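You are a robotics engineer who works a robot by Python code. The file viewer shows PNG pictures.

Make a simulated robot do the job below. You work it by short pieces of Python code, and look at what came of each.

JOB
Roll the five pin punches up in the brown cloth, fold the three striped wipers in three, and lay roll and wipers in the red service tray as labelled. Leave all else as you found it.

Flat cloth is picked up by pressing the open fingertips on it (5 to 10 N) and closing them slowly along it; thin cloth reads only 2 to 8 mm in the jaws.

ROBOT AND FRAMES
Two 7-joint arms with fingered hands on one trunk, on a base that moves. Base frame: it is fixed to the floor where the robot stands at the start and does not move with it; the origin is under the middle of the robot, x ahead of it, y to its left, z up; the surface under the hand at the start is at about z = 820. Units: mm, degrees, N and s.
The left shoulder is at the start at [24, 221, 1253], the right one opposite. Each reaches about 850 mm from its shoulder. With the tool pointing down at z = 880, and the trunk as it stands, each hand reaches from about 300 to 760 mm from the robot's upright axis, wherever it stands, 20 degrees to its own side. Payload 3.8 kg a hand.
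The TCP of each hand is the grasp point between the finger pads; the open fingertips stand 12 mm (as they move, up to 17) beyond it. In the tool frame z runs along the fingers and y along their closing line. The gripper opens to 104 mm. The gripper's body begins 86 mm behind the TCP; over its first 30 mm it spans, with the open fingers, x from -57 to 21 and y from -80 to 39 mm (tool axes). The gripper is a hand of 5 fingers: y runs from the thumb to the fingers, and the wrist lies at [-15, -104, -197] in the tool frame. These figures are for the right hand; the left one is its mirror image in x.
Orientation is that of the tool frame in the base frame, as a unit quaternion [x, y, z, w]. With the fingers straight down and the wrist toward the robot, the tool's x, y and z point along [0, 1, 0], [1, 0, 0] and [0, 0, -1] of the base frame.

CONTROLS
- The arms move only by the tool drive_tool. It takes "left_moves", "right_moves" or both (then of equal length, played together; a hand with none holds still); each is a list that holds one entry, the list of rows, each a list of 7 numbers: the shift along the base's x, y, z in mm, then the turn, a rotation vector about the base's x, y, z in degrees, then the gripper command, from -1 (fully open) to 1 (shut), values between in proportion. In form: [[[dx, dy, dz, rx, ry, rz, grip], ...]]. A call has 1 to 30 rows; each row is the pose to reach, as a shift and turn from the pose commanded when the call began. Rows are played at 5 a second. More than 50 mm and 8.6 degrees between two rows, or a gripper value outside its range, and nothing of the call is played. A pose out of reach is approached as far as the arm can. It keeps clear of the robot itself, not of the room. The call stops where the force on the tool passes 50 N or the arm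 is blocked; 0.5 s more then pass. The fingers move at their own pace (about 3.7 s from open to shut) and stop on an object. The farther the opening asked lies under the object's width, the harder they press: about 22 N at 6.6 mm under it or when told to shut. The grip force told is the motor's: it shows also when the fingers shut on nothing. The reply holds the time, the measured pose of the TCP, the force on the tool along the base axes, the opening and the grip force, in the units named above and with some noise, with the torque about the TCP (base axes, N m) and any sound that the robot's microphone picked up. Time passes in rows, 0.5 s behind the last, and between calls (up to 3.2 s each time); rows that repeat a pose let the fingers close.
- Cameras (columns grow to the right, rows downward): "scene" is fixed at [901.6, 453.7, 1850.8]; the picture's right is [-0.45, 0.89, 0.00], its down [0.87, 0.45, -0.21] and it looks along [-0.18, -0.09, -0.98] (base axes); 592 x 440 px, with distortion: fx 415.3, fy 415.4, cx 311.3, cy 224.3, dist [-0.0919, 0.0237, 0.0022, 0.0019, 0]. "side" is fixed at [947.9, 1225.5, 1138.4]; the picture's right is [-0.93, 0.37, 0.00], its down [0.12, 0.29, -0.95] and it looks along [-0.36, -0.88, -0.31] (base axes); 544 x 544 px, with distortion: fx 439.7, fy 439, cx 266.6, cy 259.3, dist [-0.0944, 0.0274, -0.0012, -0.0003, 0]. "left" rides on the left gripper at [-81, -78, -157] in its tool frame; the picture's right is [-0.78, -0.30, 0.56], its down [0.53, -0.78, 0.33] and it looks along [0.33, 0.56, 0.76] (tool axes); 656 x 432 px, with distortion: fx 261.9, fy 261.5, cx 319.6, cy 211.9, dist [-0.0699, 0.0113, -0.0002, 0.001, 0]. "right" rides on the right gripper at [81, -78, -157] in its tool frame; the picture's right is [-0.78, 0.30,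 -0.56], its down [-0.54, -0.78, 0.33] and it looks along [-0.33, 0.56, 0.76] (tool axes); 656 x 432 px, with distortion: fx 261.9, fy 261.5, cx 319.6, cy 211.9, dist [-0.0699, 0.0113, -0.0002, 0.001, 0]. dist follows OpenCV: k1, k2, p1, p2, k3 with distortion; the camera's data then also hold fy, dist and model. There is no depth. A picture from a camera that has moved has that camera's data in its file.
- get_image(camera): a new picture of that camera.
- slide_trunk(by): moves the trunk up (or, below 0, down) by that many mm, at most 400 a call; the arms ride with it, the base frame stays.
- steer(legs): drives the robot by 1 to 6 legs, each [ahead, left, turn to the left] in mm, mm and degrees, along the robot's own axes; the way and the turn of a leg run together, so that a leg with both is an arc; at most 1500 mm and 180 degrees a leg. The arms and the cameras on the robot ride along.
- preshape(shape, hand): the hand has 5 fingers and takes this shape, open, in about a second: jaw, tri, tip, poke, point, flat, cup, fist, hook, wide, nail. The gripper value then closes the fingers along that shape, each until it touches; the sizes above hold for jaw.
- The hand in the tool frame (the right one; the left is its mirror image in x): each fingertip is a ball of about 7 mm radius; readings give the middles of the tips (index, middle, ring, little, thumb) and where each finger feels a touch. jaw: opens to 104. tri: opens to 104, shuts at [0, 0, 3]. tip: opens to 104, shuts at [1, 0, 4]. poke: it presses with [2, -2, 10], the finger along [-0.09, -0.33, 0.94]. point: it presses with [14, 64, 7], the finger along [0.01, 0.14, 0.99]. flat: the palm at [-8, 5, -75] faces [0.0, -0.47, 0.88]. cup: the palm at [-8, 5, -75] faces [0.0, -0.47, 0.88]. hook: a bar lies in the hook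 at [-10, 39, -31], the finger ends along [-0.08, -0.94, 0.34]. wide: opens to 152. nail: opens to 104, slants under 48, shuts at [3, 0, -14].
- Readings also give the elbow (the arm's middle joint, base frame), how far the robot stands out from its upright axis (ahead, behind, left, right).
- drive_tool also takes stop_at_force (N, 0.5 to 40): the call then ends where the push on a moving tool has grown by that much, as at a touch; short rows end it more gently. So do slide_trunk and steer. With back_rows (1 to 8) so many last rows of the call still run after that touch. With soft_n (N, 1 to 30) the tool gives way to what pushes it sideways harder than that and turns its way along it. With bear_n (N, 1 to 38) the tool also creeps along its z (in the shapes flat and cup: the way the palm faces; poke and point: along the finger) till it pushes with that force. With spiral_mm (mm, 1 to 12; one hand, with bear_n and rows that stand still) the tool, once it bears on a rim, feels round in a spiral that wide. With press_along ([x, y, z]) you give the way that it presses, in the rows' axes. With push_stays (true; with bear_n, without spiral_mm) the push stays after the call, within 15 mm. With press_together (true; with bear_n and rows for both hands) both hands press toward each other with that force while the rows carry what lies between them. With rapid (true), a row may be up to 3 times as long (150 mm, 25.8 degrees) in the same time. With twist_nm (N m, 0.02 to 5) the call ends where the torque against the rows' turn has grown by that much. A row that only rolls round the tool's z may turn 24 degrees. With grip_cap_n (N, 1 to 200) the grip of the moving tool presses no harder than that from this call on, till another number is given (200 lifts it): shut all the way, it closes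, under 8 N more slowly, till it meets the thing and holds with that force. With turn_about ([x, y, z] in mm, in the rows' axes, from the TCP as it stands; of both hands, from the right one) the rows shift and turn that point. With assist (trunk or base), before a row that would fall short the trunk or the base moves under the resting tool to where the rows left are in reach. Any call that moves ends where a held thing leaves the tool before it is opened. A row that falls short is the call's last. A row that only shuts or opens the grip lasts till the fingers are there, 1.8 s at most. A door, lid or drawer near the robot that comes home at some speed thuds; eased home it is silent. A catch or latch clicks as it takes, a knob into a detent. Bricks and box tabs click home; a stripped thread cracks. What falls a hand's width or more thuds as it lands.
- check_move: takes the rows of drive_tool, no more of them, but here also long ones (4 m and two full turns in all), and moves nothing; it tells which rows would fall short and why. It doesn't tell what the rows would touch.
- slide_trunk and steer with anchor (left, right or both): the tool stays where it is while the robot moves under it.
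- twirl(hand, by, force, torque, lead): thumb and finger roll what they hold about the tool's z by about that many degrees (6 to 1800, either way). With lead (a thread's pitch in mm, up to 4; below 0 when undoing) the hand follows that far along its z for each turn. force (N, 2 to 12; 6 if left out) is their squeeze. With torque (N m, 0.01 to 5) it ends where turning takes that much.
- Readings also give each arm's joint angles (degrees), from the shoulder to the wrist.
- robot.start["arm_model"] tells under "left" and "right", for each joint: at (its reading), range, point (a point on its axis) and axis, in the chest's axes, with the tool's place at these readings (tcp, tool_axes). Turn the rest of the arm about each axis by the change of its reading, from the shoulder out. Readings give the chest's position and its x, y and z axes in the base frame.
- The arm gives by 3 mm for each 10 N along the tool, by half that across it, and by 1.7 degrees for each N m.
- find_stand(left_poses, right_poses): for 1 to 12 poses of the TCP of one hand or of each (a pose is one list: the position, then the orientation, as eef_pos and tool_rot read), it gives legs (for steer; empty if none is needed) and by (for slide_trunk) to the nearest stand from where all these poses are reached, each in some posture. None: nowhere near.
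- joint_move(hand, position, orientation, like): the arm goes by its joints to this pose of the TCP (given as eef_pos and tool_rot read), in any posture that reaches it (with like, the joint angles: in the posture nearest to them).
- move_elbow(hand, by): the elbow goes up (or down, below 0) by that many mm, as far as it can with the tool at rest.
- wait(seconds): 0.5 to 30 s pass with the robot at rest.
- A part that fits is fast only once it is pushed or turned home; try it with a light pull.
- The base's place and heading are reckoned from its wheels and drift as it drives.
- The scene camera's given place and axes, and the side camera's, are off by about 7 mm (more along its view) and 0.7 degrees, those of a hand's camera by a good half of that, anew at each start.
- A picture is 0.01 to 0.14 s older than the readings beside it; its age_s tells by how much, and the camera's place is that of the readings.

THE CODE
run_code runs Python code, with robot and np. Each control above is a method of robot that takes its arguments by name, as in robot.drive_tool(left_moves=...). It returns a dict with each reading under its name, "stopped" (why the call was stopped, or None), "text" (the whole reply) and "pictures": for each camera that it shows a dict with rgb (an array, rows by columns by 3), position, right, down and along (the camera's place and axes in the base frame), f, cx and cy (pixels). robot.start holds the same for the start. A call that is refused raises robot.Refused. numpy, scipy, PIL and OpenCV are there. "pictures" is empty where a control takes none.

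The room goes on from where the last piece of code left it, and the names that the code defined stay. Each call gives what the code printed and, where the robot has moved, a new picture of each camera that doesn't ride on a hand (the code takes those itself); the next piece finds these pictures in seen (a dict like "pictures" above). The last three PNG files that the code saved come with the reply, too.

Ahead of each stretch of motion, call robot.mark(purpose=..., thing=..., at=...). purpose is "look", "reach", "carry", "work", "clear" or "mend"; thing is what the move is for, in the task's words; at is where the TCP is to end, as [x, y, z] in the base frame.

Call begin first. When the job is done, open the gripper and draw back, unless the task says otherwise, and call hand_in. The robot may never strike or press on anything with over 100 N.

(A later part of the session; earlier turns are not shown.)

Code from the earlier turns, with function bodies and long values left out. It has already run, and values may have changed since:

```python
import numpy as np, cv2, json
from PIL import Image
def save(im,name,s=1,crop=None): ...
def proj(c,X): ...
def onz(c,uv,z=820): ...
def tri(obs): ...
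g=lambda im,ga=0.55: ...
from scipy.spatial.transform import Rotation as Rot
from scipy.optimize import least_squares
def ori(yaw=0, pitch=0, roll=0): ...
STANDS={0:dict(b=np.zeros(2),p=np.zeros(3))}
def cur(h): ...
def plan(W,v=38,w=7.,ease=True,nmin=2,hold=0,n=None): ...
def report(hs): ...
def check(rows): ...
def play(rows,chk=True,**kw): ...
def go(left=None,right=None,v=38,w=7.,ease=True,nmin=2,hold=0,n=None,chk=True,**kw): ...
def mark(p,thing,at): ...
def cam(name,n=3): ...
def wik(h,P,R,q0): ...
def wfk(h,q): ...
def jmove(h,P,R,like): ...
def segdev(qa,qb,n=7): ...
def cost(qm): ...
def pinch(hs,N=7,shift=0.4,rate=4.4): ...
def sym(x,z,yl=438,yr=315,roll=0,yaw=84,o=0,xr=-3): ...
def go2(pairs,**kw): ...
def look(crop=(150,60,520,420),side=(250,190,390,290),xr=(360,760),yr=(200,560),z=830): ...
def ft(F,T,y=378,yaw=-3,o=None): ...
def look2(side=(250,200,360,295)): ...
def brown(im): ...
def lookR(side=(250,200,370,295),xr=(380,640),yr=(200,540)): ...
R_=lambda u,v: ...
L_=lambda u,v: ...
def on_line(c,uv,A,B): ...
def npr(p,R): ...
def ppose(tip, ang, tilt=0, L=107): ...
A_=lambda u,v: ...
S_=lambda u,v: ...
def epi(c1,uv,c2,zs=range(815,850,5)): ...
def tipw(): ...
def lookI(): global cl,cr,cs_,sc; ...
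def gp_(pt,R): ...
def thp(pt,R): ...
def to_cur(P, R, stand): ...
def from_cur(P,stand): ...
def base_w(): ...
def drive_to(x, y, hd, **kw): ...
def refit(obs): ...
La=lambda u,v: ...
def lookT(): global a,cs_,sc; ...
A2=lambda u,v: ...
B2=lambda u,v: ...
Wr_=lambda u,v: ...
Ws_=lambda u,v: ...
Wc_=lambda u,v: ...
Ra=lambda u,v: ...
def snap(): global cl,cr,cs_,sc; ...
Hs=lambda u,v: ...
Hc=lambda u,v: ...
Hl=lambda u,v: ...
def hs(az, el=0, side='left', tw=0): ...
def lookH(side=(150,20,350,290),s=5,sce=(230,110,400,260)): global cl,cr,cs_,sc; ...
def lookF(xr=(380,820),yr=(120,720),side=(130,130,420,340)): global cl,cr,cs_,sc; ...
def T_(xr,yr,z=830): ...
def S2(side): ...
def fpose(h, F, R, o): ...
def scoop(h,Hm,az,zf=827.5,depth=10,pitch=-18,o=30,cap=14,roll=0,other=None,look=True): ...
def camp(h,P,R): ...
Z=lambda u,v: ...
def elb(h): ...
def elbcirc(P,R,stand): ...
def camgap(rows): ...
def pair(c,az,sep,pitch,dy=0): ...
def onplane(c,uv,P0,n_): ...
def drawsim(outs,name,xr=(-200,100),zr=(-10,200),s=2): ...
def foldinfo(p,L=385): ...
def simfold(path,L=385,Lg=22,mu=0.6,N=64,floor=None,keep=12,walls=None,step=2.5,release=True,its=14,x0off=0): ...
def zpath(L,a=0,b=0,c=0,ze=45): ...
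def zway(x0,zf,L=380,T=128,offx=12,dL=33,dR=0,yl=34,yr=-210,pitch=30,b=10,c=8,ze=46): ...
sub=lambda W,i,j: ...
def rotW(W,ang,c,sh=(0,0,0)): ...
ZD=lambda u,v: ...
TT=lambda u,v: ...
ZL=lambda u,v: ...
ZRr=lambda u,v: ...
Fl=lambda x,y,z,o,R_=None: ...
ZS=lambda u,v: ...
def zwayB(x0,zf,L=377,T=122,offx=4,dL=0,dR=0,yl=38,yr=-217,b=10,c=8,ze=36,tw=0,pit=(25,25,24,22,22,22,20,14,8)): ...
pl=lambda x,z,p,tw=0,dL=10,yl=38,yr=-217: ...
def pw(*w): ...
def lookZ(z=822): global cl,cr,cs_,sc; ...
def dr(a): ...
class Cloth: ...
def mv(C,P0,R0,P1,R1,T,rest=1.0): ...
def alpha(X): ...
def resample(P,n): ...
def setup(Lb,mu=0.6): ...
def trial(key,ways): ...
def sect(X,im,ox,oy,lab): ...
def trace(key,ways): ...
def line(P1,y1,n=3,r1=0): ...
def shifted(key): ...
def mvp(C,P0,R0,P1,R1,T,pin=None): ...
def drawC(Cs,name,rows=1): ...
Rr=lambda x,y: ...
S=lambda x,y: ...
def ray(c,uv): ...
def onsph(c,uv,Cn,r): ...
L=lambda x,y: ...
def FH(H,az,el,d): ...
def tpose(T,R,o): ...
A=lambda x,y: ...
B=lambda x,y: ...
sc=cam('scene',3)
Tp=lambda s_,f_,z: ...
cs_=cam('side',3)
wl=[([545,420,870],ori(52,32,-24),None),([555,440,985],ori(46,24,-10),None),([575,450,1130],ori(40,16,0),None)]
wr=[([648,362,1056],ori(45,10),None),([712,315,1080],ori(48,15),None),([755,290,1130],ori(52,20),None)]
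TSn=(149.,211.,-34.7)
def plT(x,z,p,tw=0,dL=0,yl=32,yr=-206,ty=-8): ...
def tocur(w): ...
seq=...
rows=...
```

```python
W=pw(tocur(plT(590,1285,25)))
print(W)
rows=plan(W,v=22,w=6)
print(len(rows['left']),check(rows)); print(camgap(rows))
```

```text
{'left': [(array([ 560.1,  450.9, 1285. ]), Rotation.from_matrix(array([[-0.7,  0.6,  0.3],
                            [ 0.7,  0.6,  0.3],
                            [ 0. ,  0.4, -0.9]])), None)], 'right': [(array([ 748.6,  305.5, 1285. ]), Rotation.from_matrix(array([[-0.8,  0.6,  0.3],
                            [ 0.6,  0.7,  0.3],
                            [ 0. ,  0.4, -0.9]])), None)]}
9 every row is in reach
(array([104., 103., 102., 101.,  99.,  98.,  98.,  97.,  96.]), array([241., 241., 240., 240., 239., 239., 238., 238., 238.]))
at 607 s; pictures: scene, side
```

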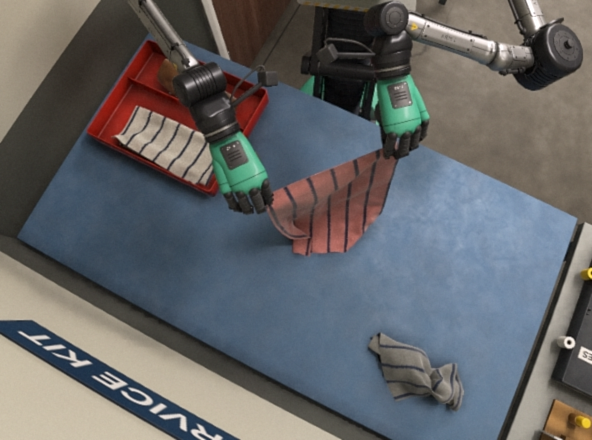

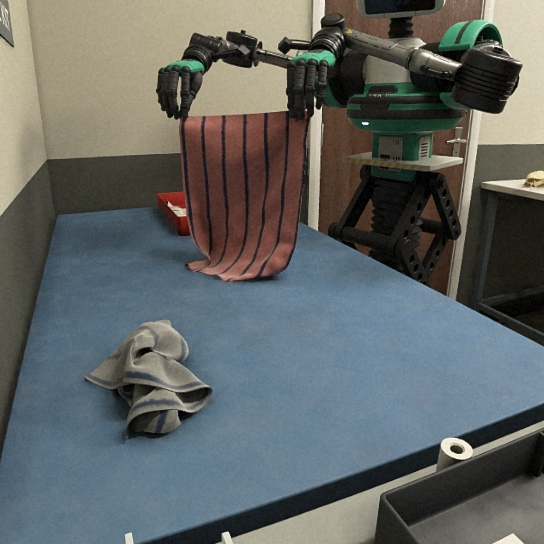

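```python
mark('carry','pink striped wiper',W['right'][0][0])
r=play(rows)
cl=cam('left',2); cr=cam('right',2); sc=cam('scene',3); cs_=cam('side',3)
save(np.hstack([g(cl['rgb'],.8),g(cr['rgb'],.8)]),'a.png',1.45)
save(g(cs_['rgb'],.7),'c.png',4,crop=(120,20,380,320))
save(g(sc['rgb'],.8),'b.png',4,crop=(180,60,480,300))
```

```text
> left joints allow a turn about the tool's z of: [240.0, -100.0]
  > right joints allow a turn about the tool's z of: [150.0, -90.0]
left W [ 560.2  450.8 1284.9] ypr [44.1 25.  -0.2] F [0.5, -0.4, 0.3] open 0.0 gf 14.1 q [118, 33, -84, 117, 56, -114, 95] elb [ 278.  626. 1363.]
right W [ 748.1  305.5 1285. ] ypr [52.2 25.3 -0.1] F [1.0, 0.0, 0.4] open 0.0 gf 13.6 q [126, 47, -105, 93, 98, -37, 16] elb [ 482. -119. 1361.]
at 611 s; pictures: scene, side, a.png, c.png, b.png
```

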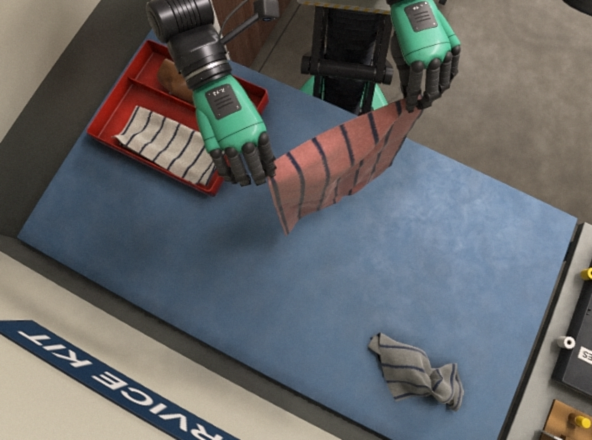

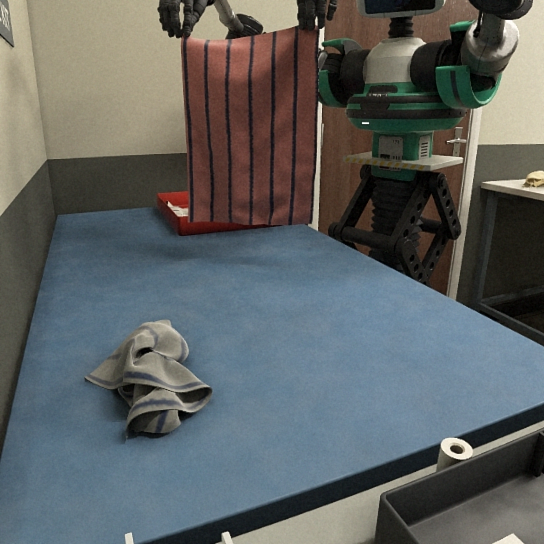

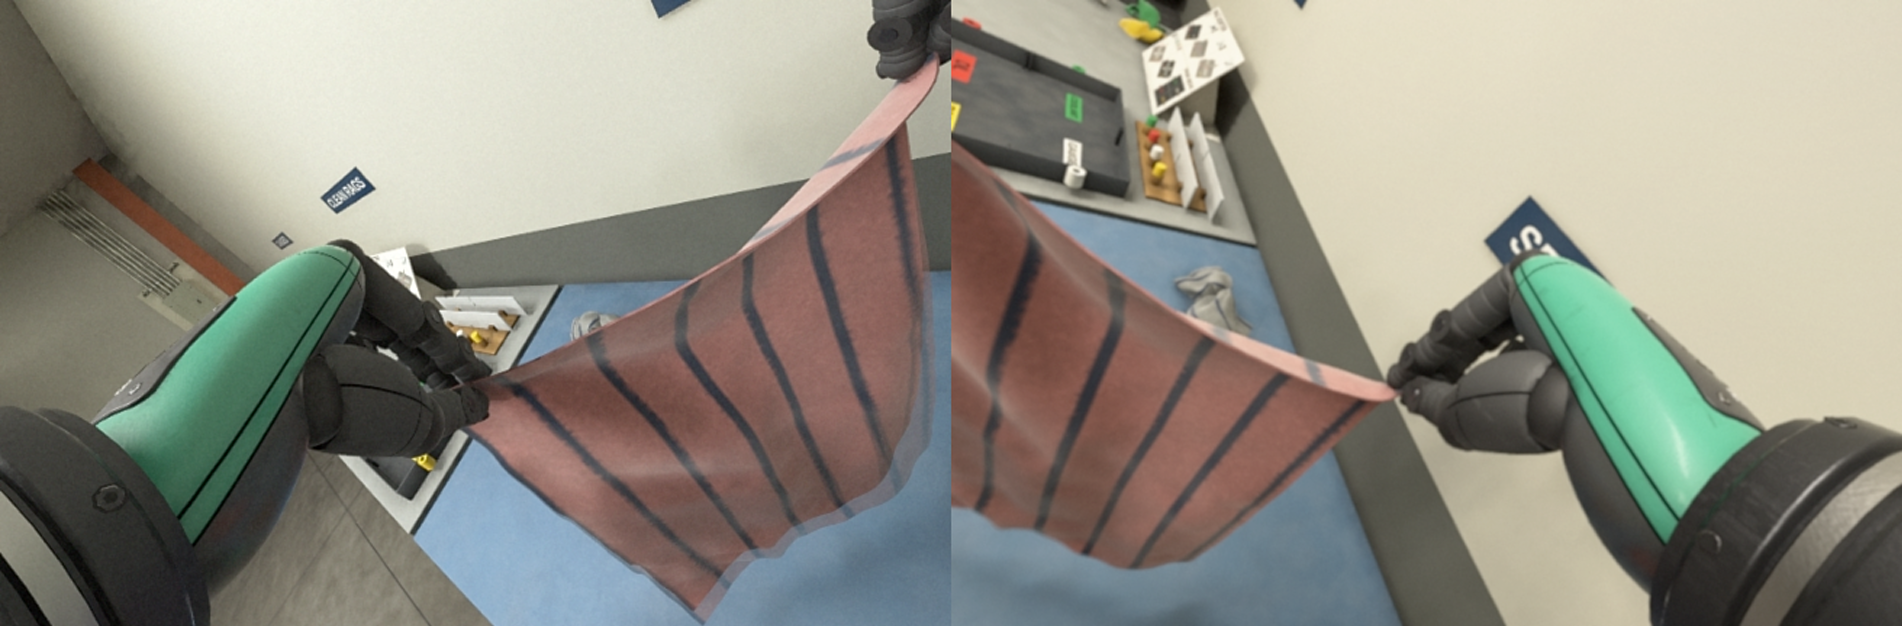

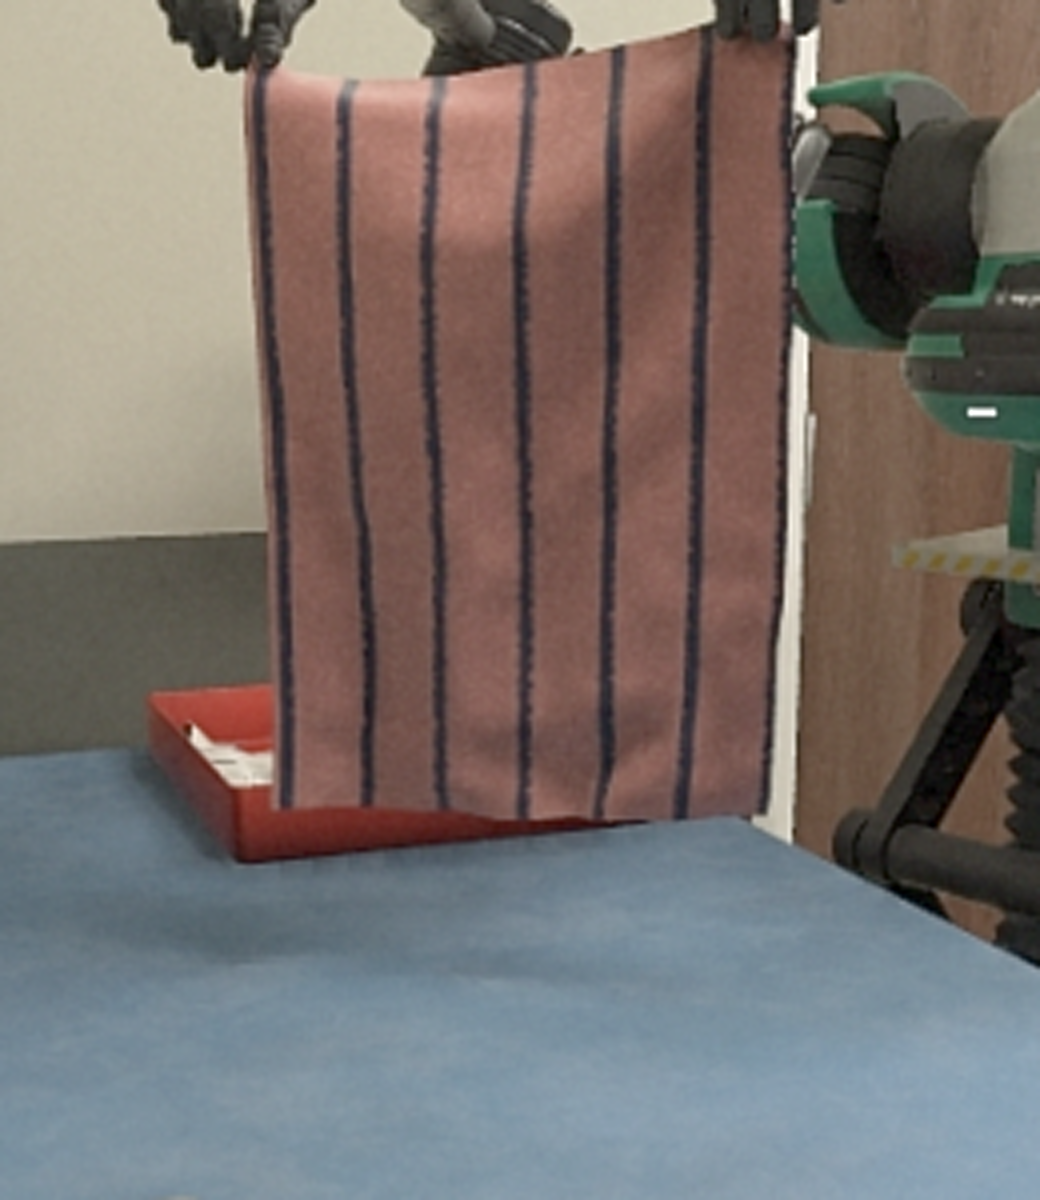

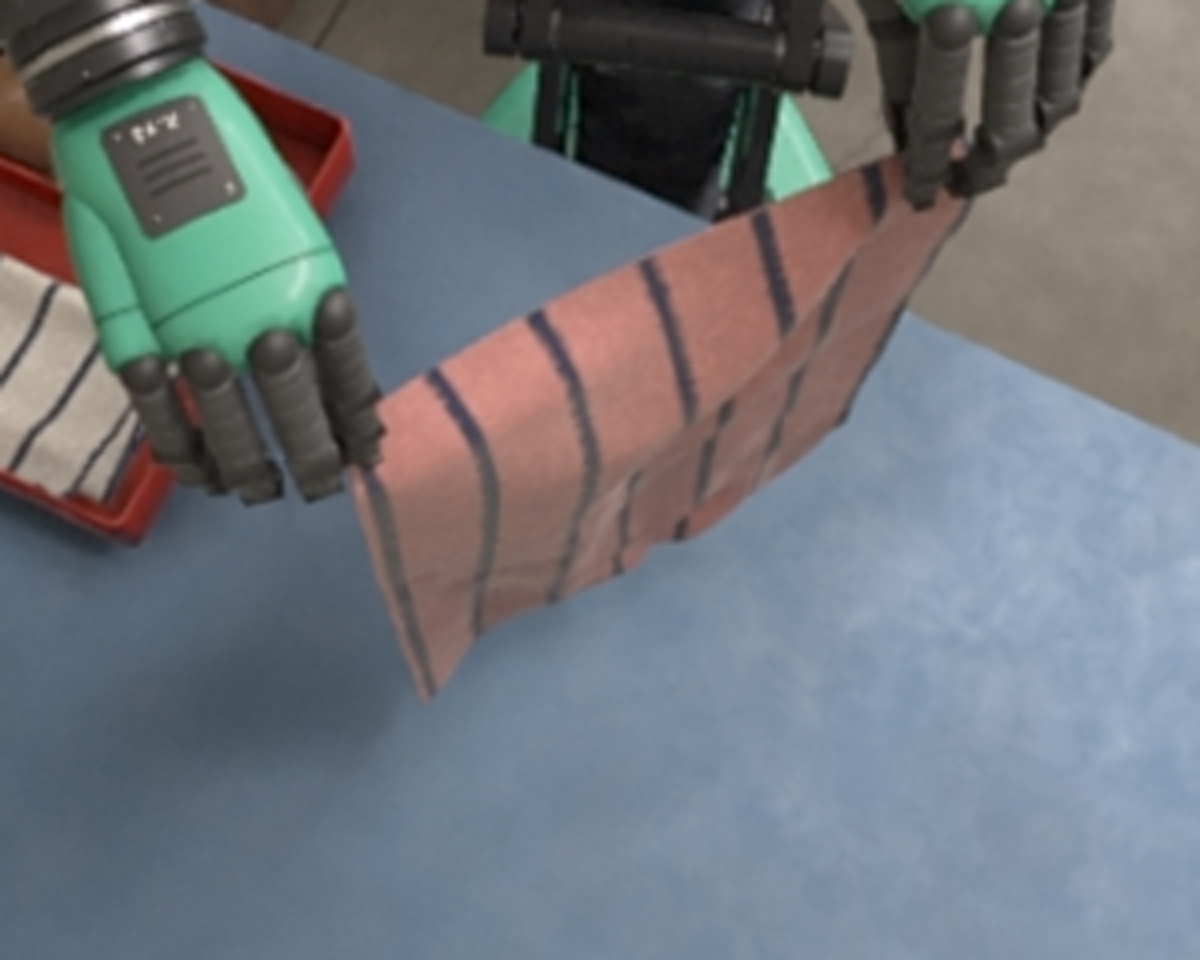

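```python
snap()
def U(x,y,o,s): return (o[0]+(x+.5)/s-.5,o[1]+(y+.5)/s-.5)
for nm,a_,b_ in [('R',(275,808),(430,700)),('L',(768,815),(845,425)),('s3',(522,820),(620,574))]:
    print(nm,tri([(cs_,U(*a_,(120,20),4)),(sc,U(*b_,(180,60),4))]))
save(g(cs_['rgb'],.7),'c.png',4,crop=(120,20,380,320))
save(g(sc['rgb'],.8),'b.png',4,crop=(180,60,480,300))
```

```text
R (array([760.3, 322.9, 910.5]), [array([ 0.6, -0.1]), array([-0.3,  0.4])])
L (array([523. , 462.9, 922.4]), [array([ 7.4, -2.8]), array([-5. ,  4.9])])
s3 (array([644.1, 387.9, 908. ]), [array([ 0.4, -0.1]), array([-0.2,  0.3])])
at 611 s; pictures: c.png, b.png
```

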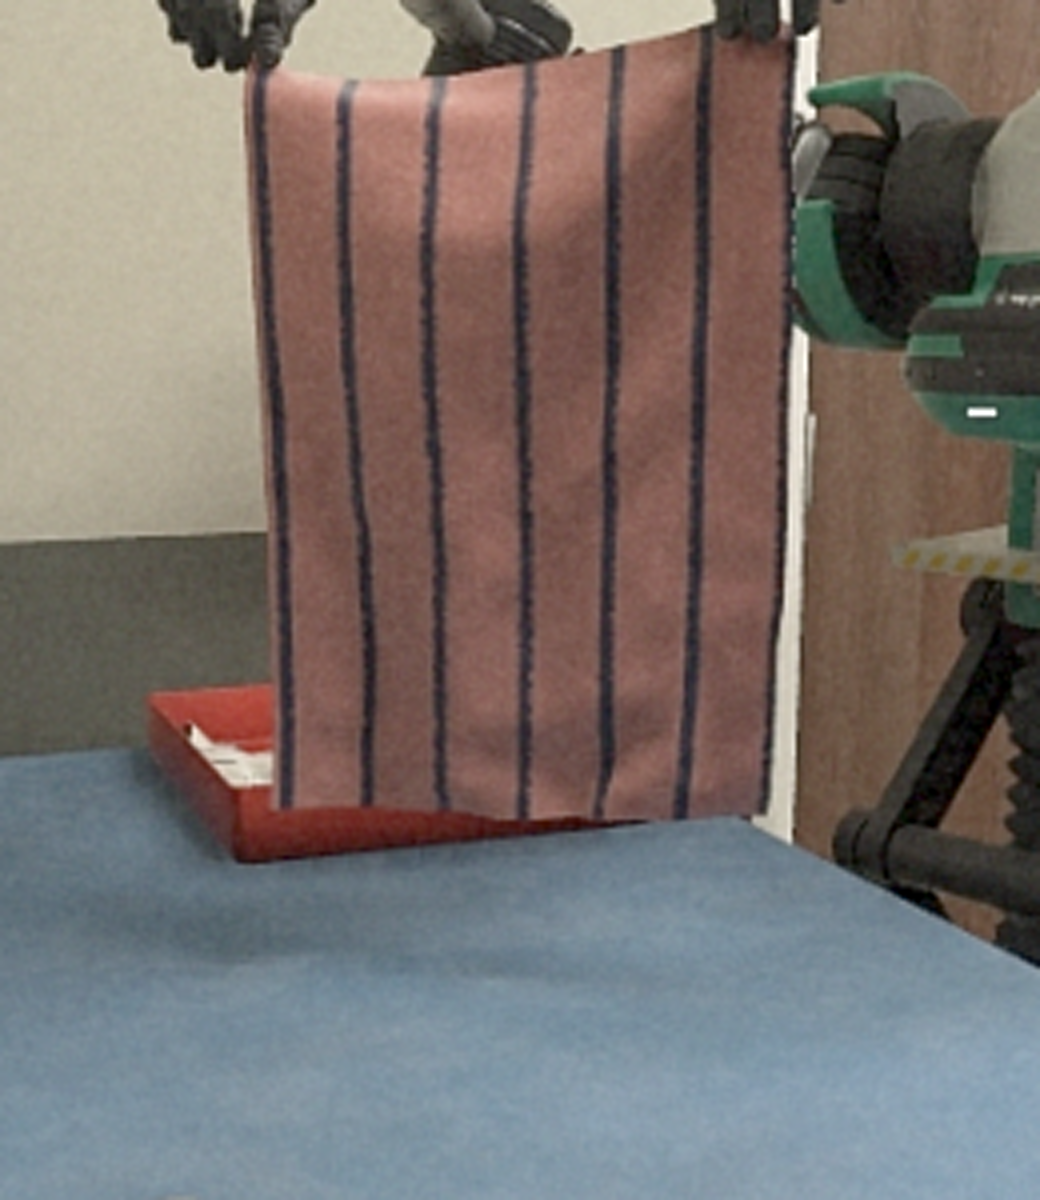

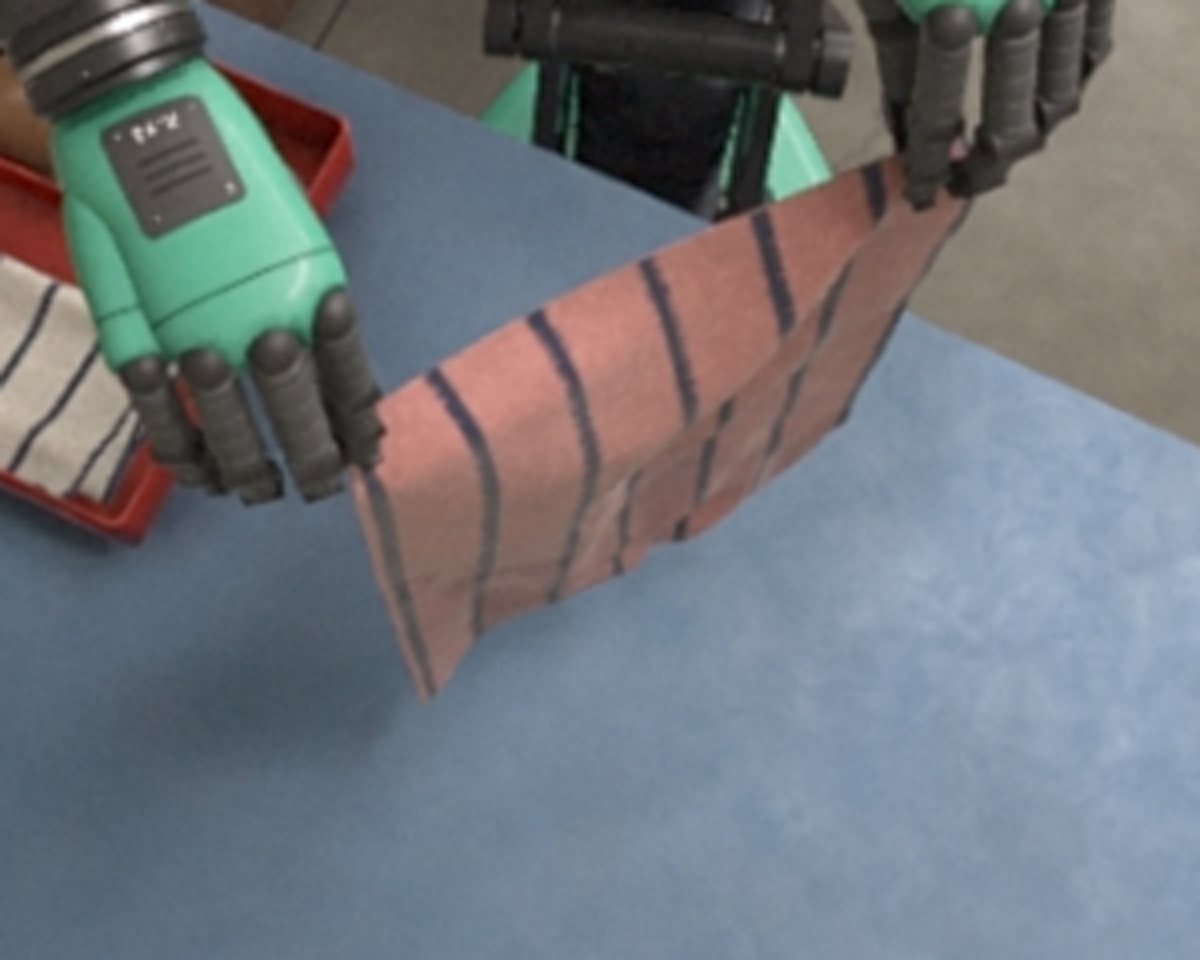

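```python
mark('carry','pink striped wiper',[590,-206,1285])
r=drive_to(149,211,-34.7)
print(r['stopped'])
lookT()
```

```text
[143.5, 203.8, -32.6] [141.9 212.  -33.7]
left W [ 589.1   39.1 1284.9] ypr [-7.  25.1 -0.1] F [0.0, -1.0, 0.5] open 0.0 gf 14.1 q [118, 33, -84, 117, 56, -114, 95] elb [ 556.  367. 1363.]
right W [ 593.6 -198.2 1284.6] ypr [ 1.  25.3  0. ] F [0.3, -0.8, 0.5] open 0.0 gf 14.5 q [126, 47, -105, 93, 98, -37, 16] elb [ 103. -259. 1360.]
None
at 618 s; pictures: scene, side, a.png, c.png, b.png
```

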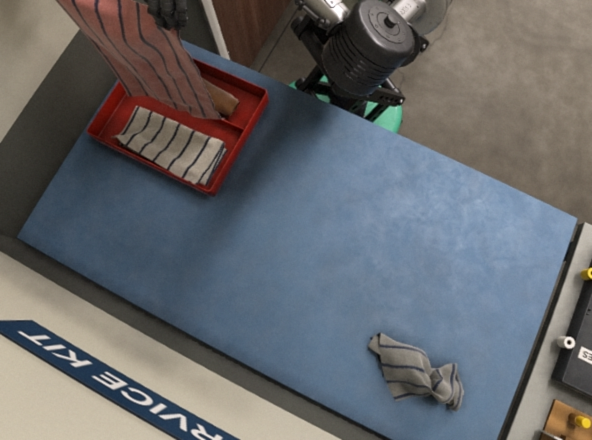

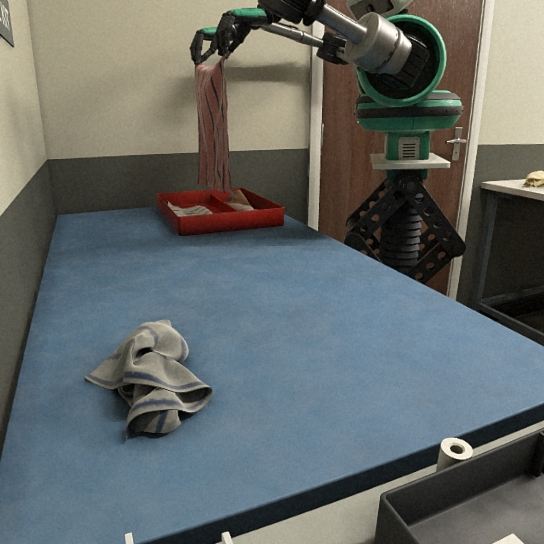

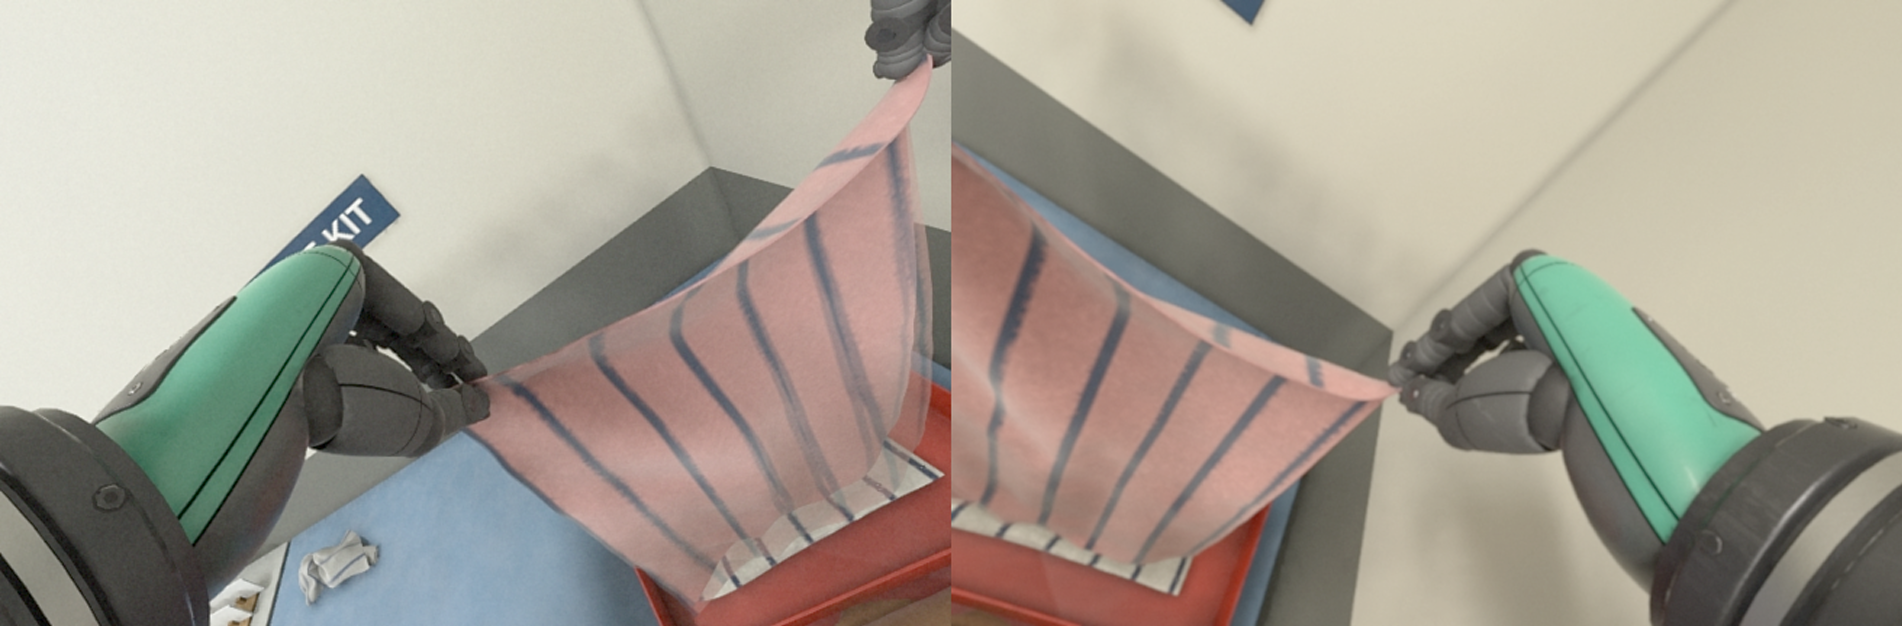

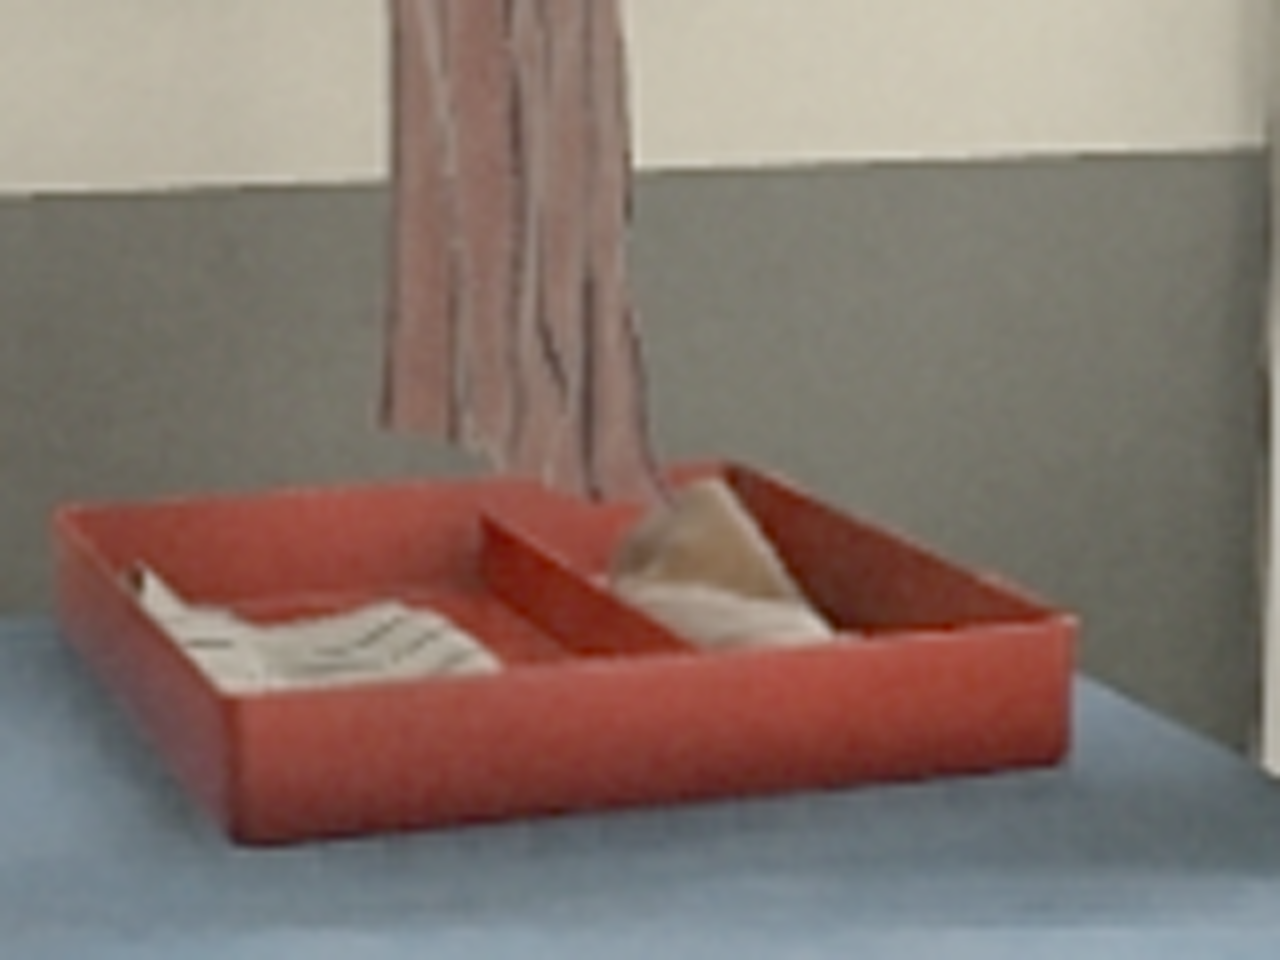

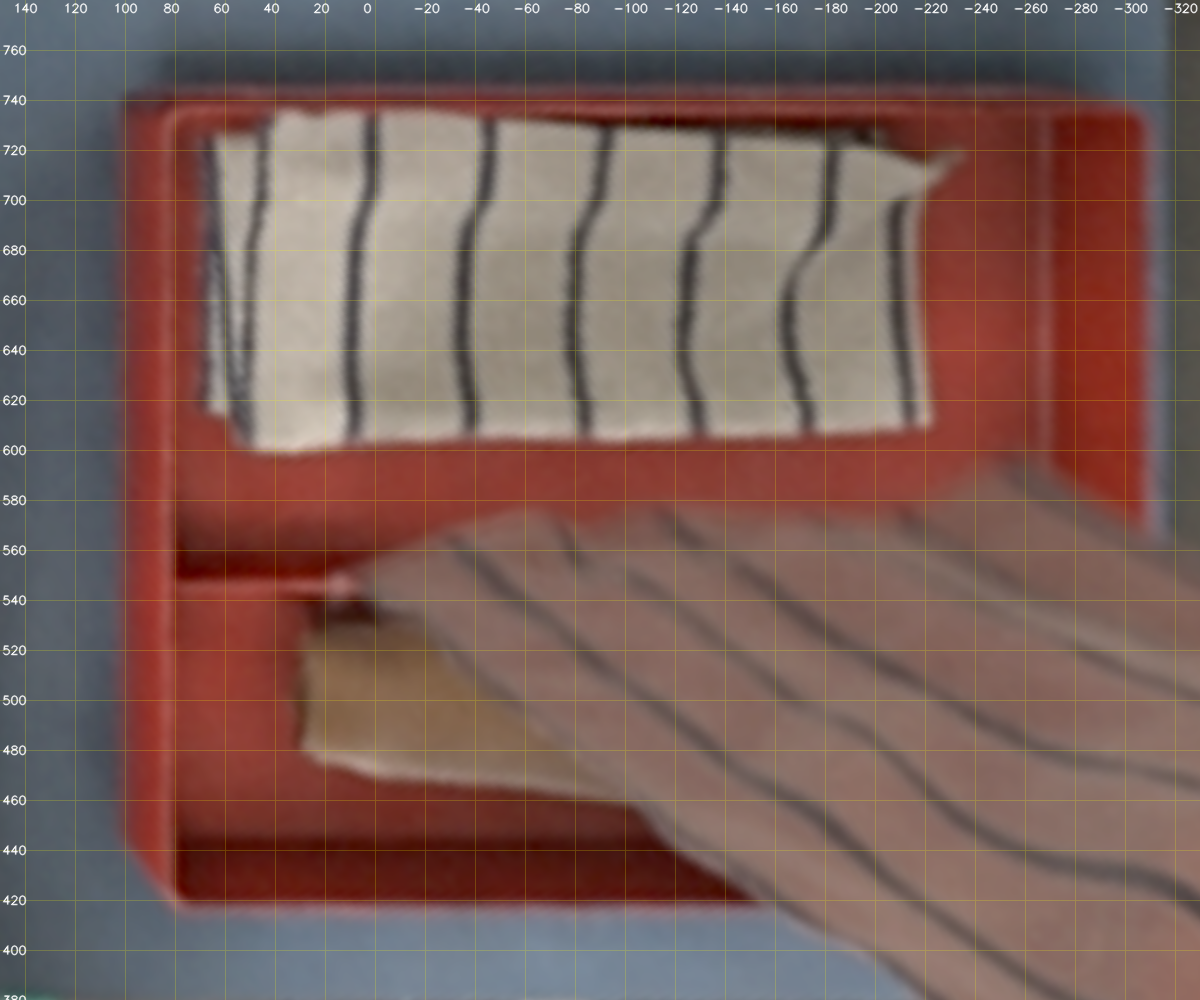

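```python
snap()
def trayov(c,s=3,crop=None):
    im=cv2.resize(g(c['rgb'],.7),None,fx=s,fy=s,interpolation=cv2.INTER_CUBIC)
    segs=[((741,97,872),(741,-279,872)),((741,97,872),(430,97,872)),((741,-279,872),(430,-279,872)),((553,95,855),(553,-277,855))]
    for A,B in segs:
        P=np.linspace(A,B,40); uv=(proj(c,P)+.5)*s-.5
        for q in uv:
            if np.all(np.abs(q)<5000): cv2.circle(im,tuple(int(round(v)) for v in q),1,(0,255,0),-1,cv2.LINE_AA)
    if crop: im=im[crop[1]*s:crop[3]*s,crop[0]*s:crop[2]*s]
    return im
Image.fromarray(trayov(cl,5,(400,230,656,432))).save('a.png')
Image.fromarray(trayov(cr,5,(0,280,260,432))).save('b.png')
save(g(cs_['rgb'],.6),'c.png',5,crop=(150,0,310,250))
print(cl.keys())
```

```text
dict_keys(['position', 'right', 'down', 'along', 'f', 'cx', 'cy', 'fy', 'dist', 'model', 'age_s', 'rgb'])
at 618 s; pictures: a.png, b.png, c.png
```

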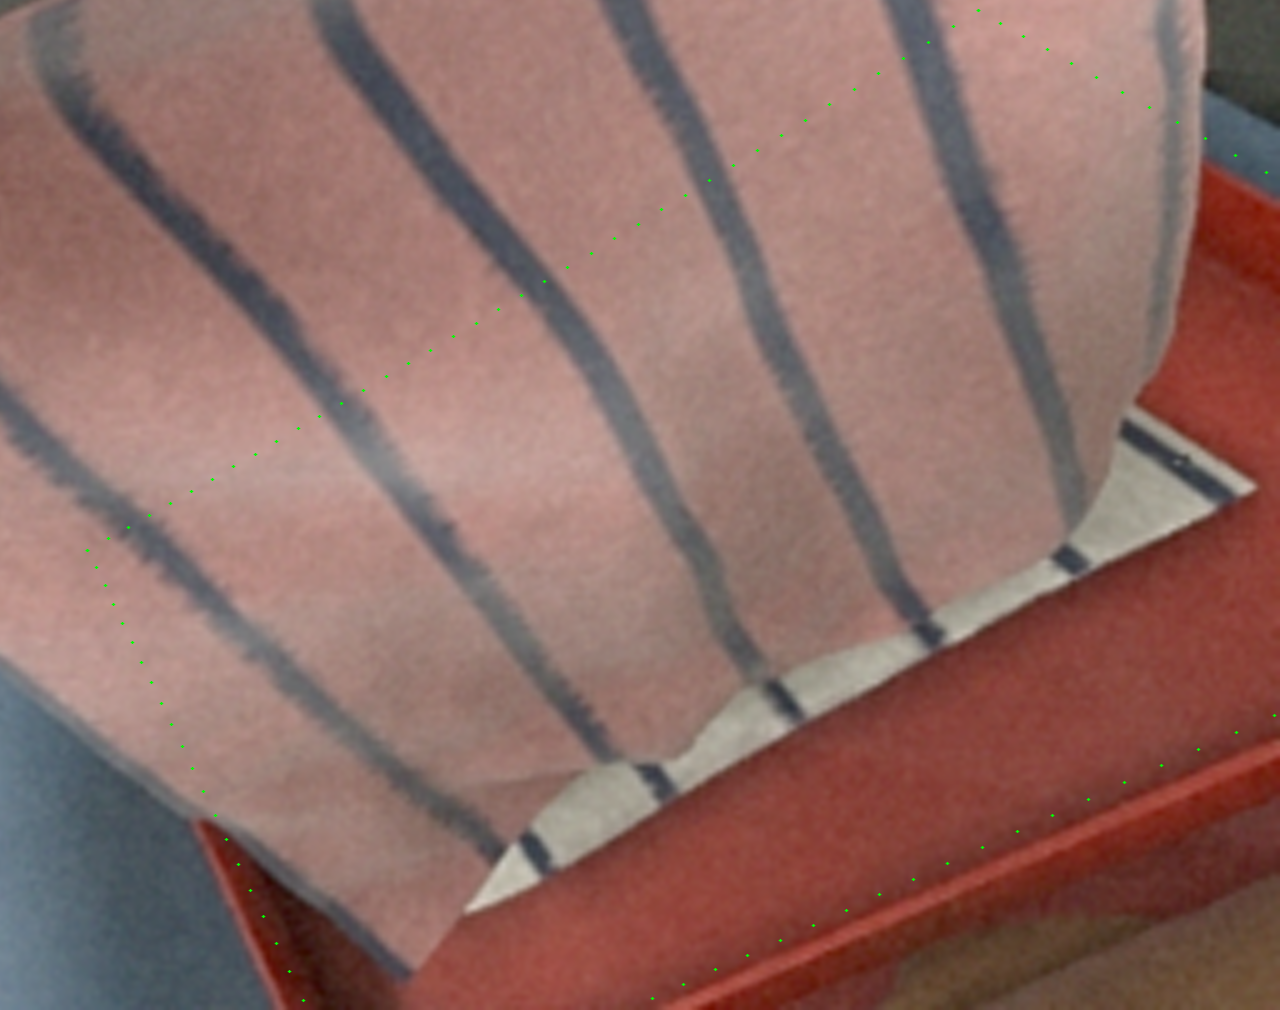

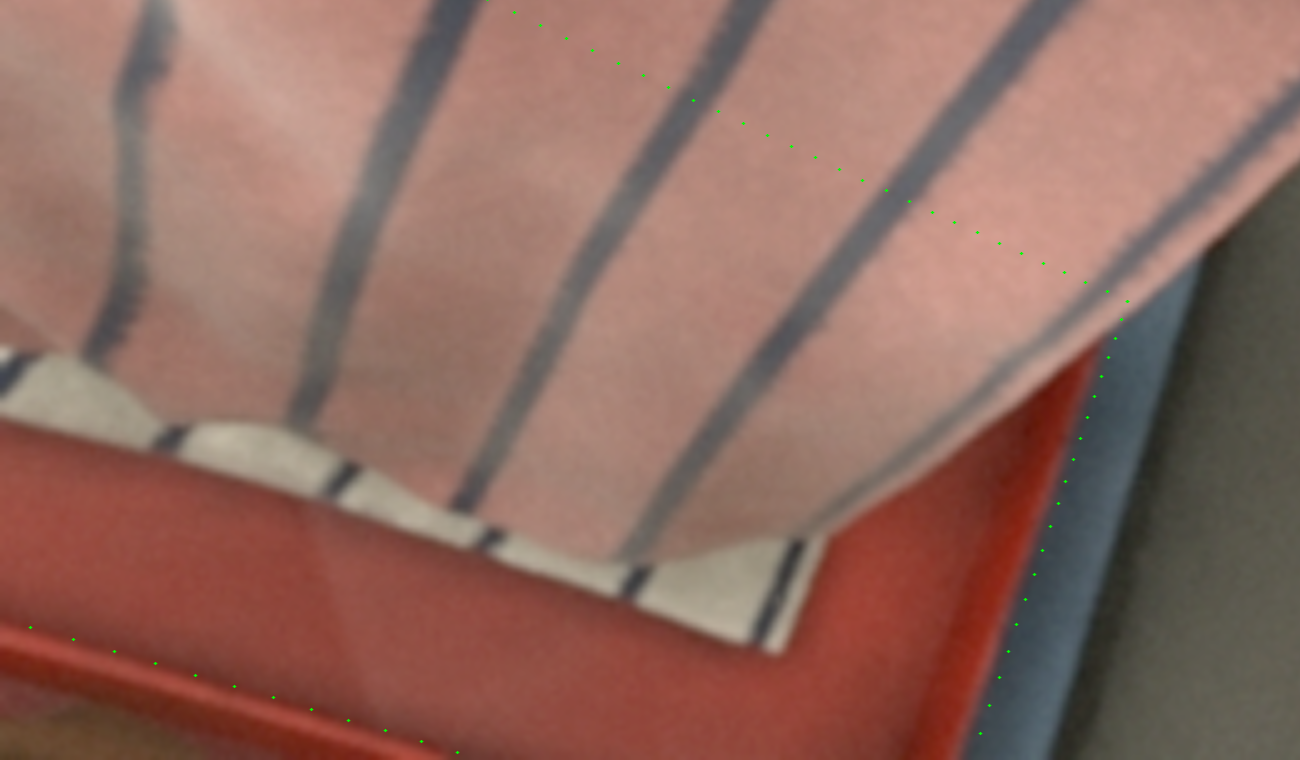

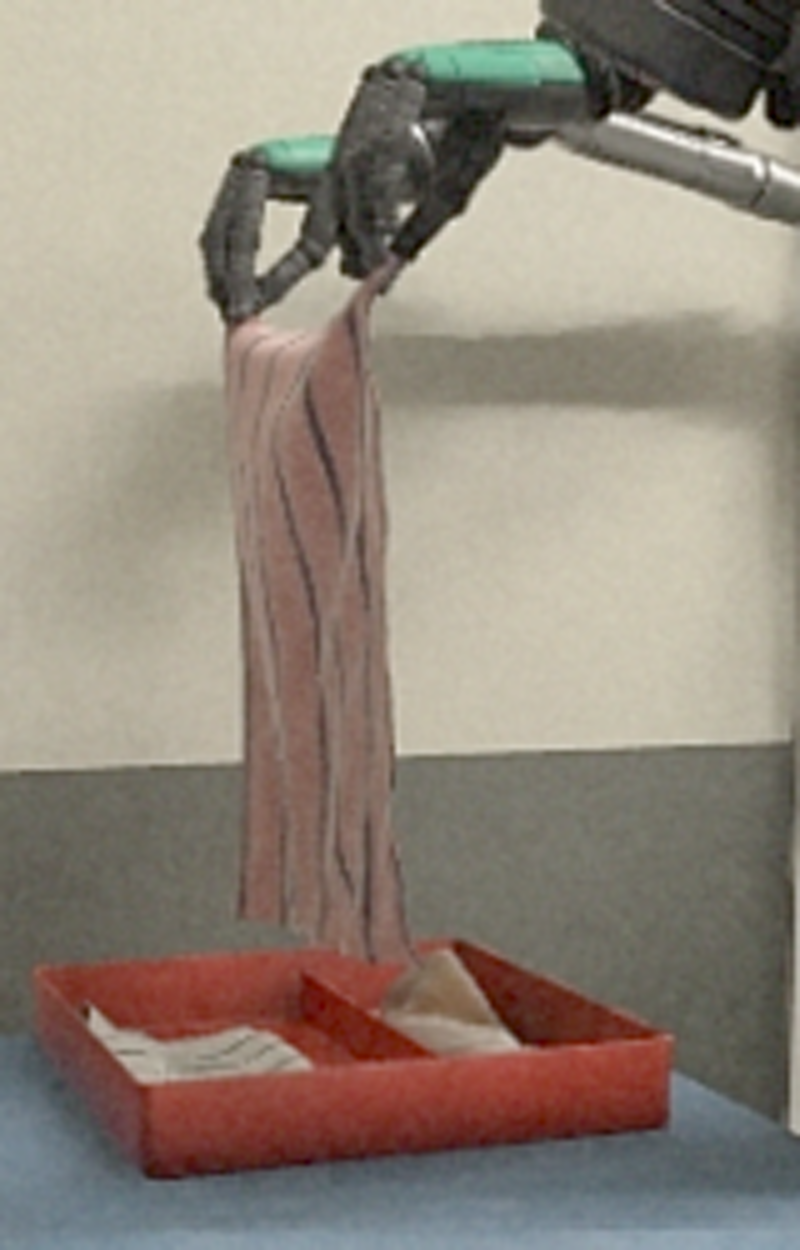

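```python
def refitL(obs):
    # obs: (cam, uv, z, axis, value)
    k=max(STANDS); b=base_w()
    S=np.array([onz(c,uv,z) for c,uv,z,ax,v in obs])
    def res(p):
        q=Rot.from_euler('z',p[2],degrees=True).apply(S-[b[0],b[1],0])+[b[0]+p[0],b[1]+p[1],0]
        return np.r_[[q[i,o[3]]-o[4] for i,o in enumerate(obs)],p[2]*3]
    s=least_squares(res,[0,0,0]); print(np.round(S,1)); print('corr',s.x,'res',np.round(s.fun,1)); return s.x
oL=(400,230);oR=(0,280)
obs=[(cl,U(700,1003,oL,5),855,0,553),(cl,U(1000,868,oL,5),855,0,553),(cl,U(1270,745,oL,5),855,0,553),(cl,U(200,822,oL,5),872,1,97),(cl,U(280,1005,oL,5),872,1,97),(cl,U(1210,165,oL,5),872,1,-279),
 (cr,U(20,635,oR,5),855,0,553),(cr,U(400,752,oR,5),855,0,553),(cr,U(1095,350,oR,5),872,1,-279),(cr,U(955,750,oR,5),872,1,-279)]
x=refitL(obs)
STANDS[max(STANDS)]['p']=STANDS[max(STANDS)]['p']+x
print(base_w()); report(['left','right'])
snap()
hemL=[(415,980),(505,862),(612,762),(765,680),(905,625),(1075,530),(1150,385)]
hemR=[None,None,(100,362),(298,432),(460,512),(625,562),(815,538)]
for a_,b_ in zip(hemL,hemR):
    if b_: print(tri([(cl,U(*a_,oL,5)),(cr,U(*b_,oR,5))]))
print(tri([(cl,U(415,980,oL,5)),(cs_,U(418,965,(150,0),5))]))
print(tri([(cr,U(830,535,oR,5)),(cs_,U(238,918,(150,0),5))]))
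```

```text
[[ 547.9   -1.2  855. ]
 [ 548.   -86.   855. ]
 [ 548.4 -156.   855. ]
 [ 637.4  102.7  872. ]
 [ 582.6  104.3  872. ]
 [ 662.3 -272.4  872. ]
 [ 551.2  -38.   855. ]
 [ 549.7 -130.7  855. ]
 [ 717.5 -273.   872. ]
 [ 583.4 -273.1  872. ]]
corr [ 3.6 -6.9  0.1] res [-1.2 -1.1 -0.6 -0.6  0.9  0.4  2.1  0.7 -0.2 -0.5  0.2]
[145.5 205.1 -33.6]
left W [ 592.9   32.8 1284.9] ypr [-6.9 25.1 -0.1] F [0.0, -1.0, 0.5] open 0.0 gf 14.1 q [118, 33, -84, 117, 56, -114, 95] elb [ 556.  367. 1363.]
right W [ 597.7 -204.5 1284.6] ypr [ 1.1 25.3  0. ] F [0.3, -0.8, 0.5] open 0.0 gf 14.5 q [126, 47, -105, 93, 98, -37, 16] elb [ 103. -259. 1360.]
(array([590.3, -27.4, 927.9]), [array([-0.9, -1.1]), array([-1. ,  1.3])])
(array([592.7, -72.4, 922.5]), [array([-1., -1.]), array([-0.8,  1.2])])
(array([ 601.3, -115.5,  878.9]), [array([-0.5, -0.5]), array([-0.3,  0.6])])
(array([ 597.1, -160.8,  899.8]), [array([-1.1, -0.9]), array([-0.5,  1.1])])
(array([ 623.8, -209.6,  882.8]), [array([-1.6, -1.2]), array([-0.6,  1.5])])
(array([570.3,  49.2, 914.5]), [array([-0.5, -2.1]), array([0.8, 0.1])])
(array([ 617.6, -208.2,  908.5]), [array([-1.2,  1.4]), array([-0.7, -0.2])])
at 618 s; pictures: none, as the robot has not moved
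```

```python
wp=[plT(548,1275,25,tw=8,dL=3),plT(525,1250,25,tw=10,dL=3),plT(543,1225,24,tw=8,dL=3),plT(574,1205,23,tw=5,dL=3),plT(612,1196,22,tw=2,dL=3),plT(652,1182,21,dL=3),plT(680,1150,20,dL=3)]
rows=plan(pw(*wp),v=13,w=5)
print(len(rows['left']),check(rows)); print(camgap(rows))
```

```text
25 every row is in reach
(array([96., 96., 96., 96., 96., 96., 96., 96., 96., 96., 96., 96., 95., 95., 95., 95., 95., 95., 95., 95., 95., 95., 95., 95., 95.]), array([237., 238., 238., 238., 238., 239., 239., 239., 239., 239., 239., 238., 238., 238., 238., 238., 238., 238., 238., 238., 238., 238., 238., 238., 238.]))
at 618 s; pictures: scene, side
```

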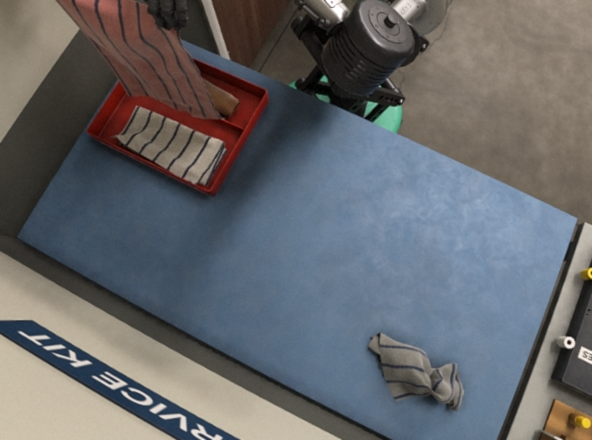

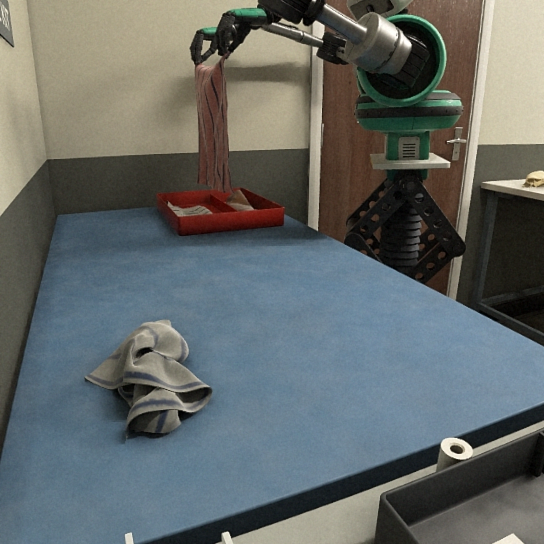

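```python
mark('work','fold the pink striped wiper in three into the tray',[612,-206,1196])
r=go(**pw(*wp[:5]),v=13,w=5)
lookT()
```

```text
> left joints allow a turn about the tool's z of: [250.0, -80.0]
  > right joints allow a turn about the tool's z of: [160.0, 0.0]
left W [ 614.1   32.6 1193. ] ypr [-7.8 22.1 -0.3] F [0.0, -0.4, 0.3] open 0.0 gf 13.9 q [133, 33, -113, 122, 63, -93, 110] elb [ 533.  385. 1407.]
right W [ 610.2 -205.5 1196.4] ypr [ 0.2 22.  -0.1] F [0.6, -0.5, 0.5] open 0.0 gf 14.0 q [119, 46, -109, 95, 88, -32, 23] elb [ 119. -264. 1338.]
at 622 s; pictures: scene, side, a.png, c.png, b.png
```

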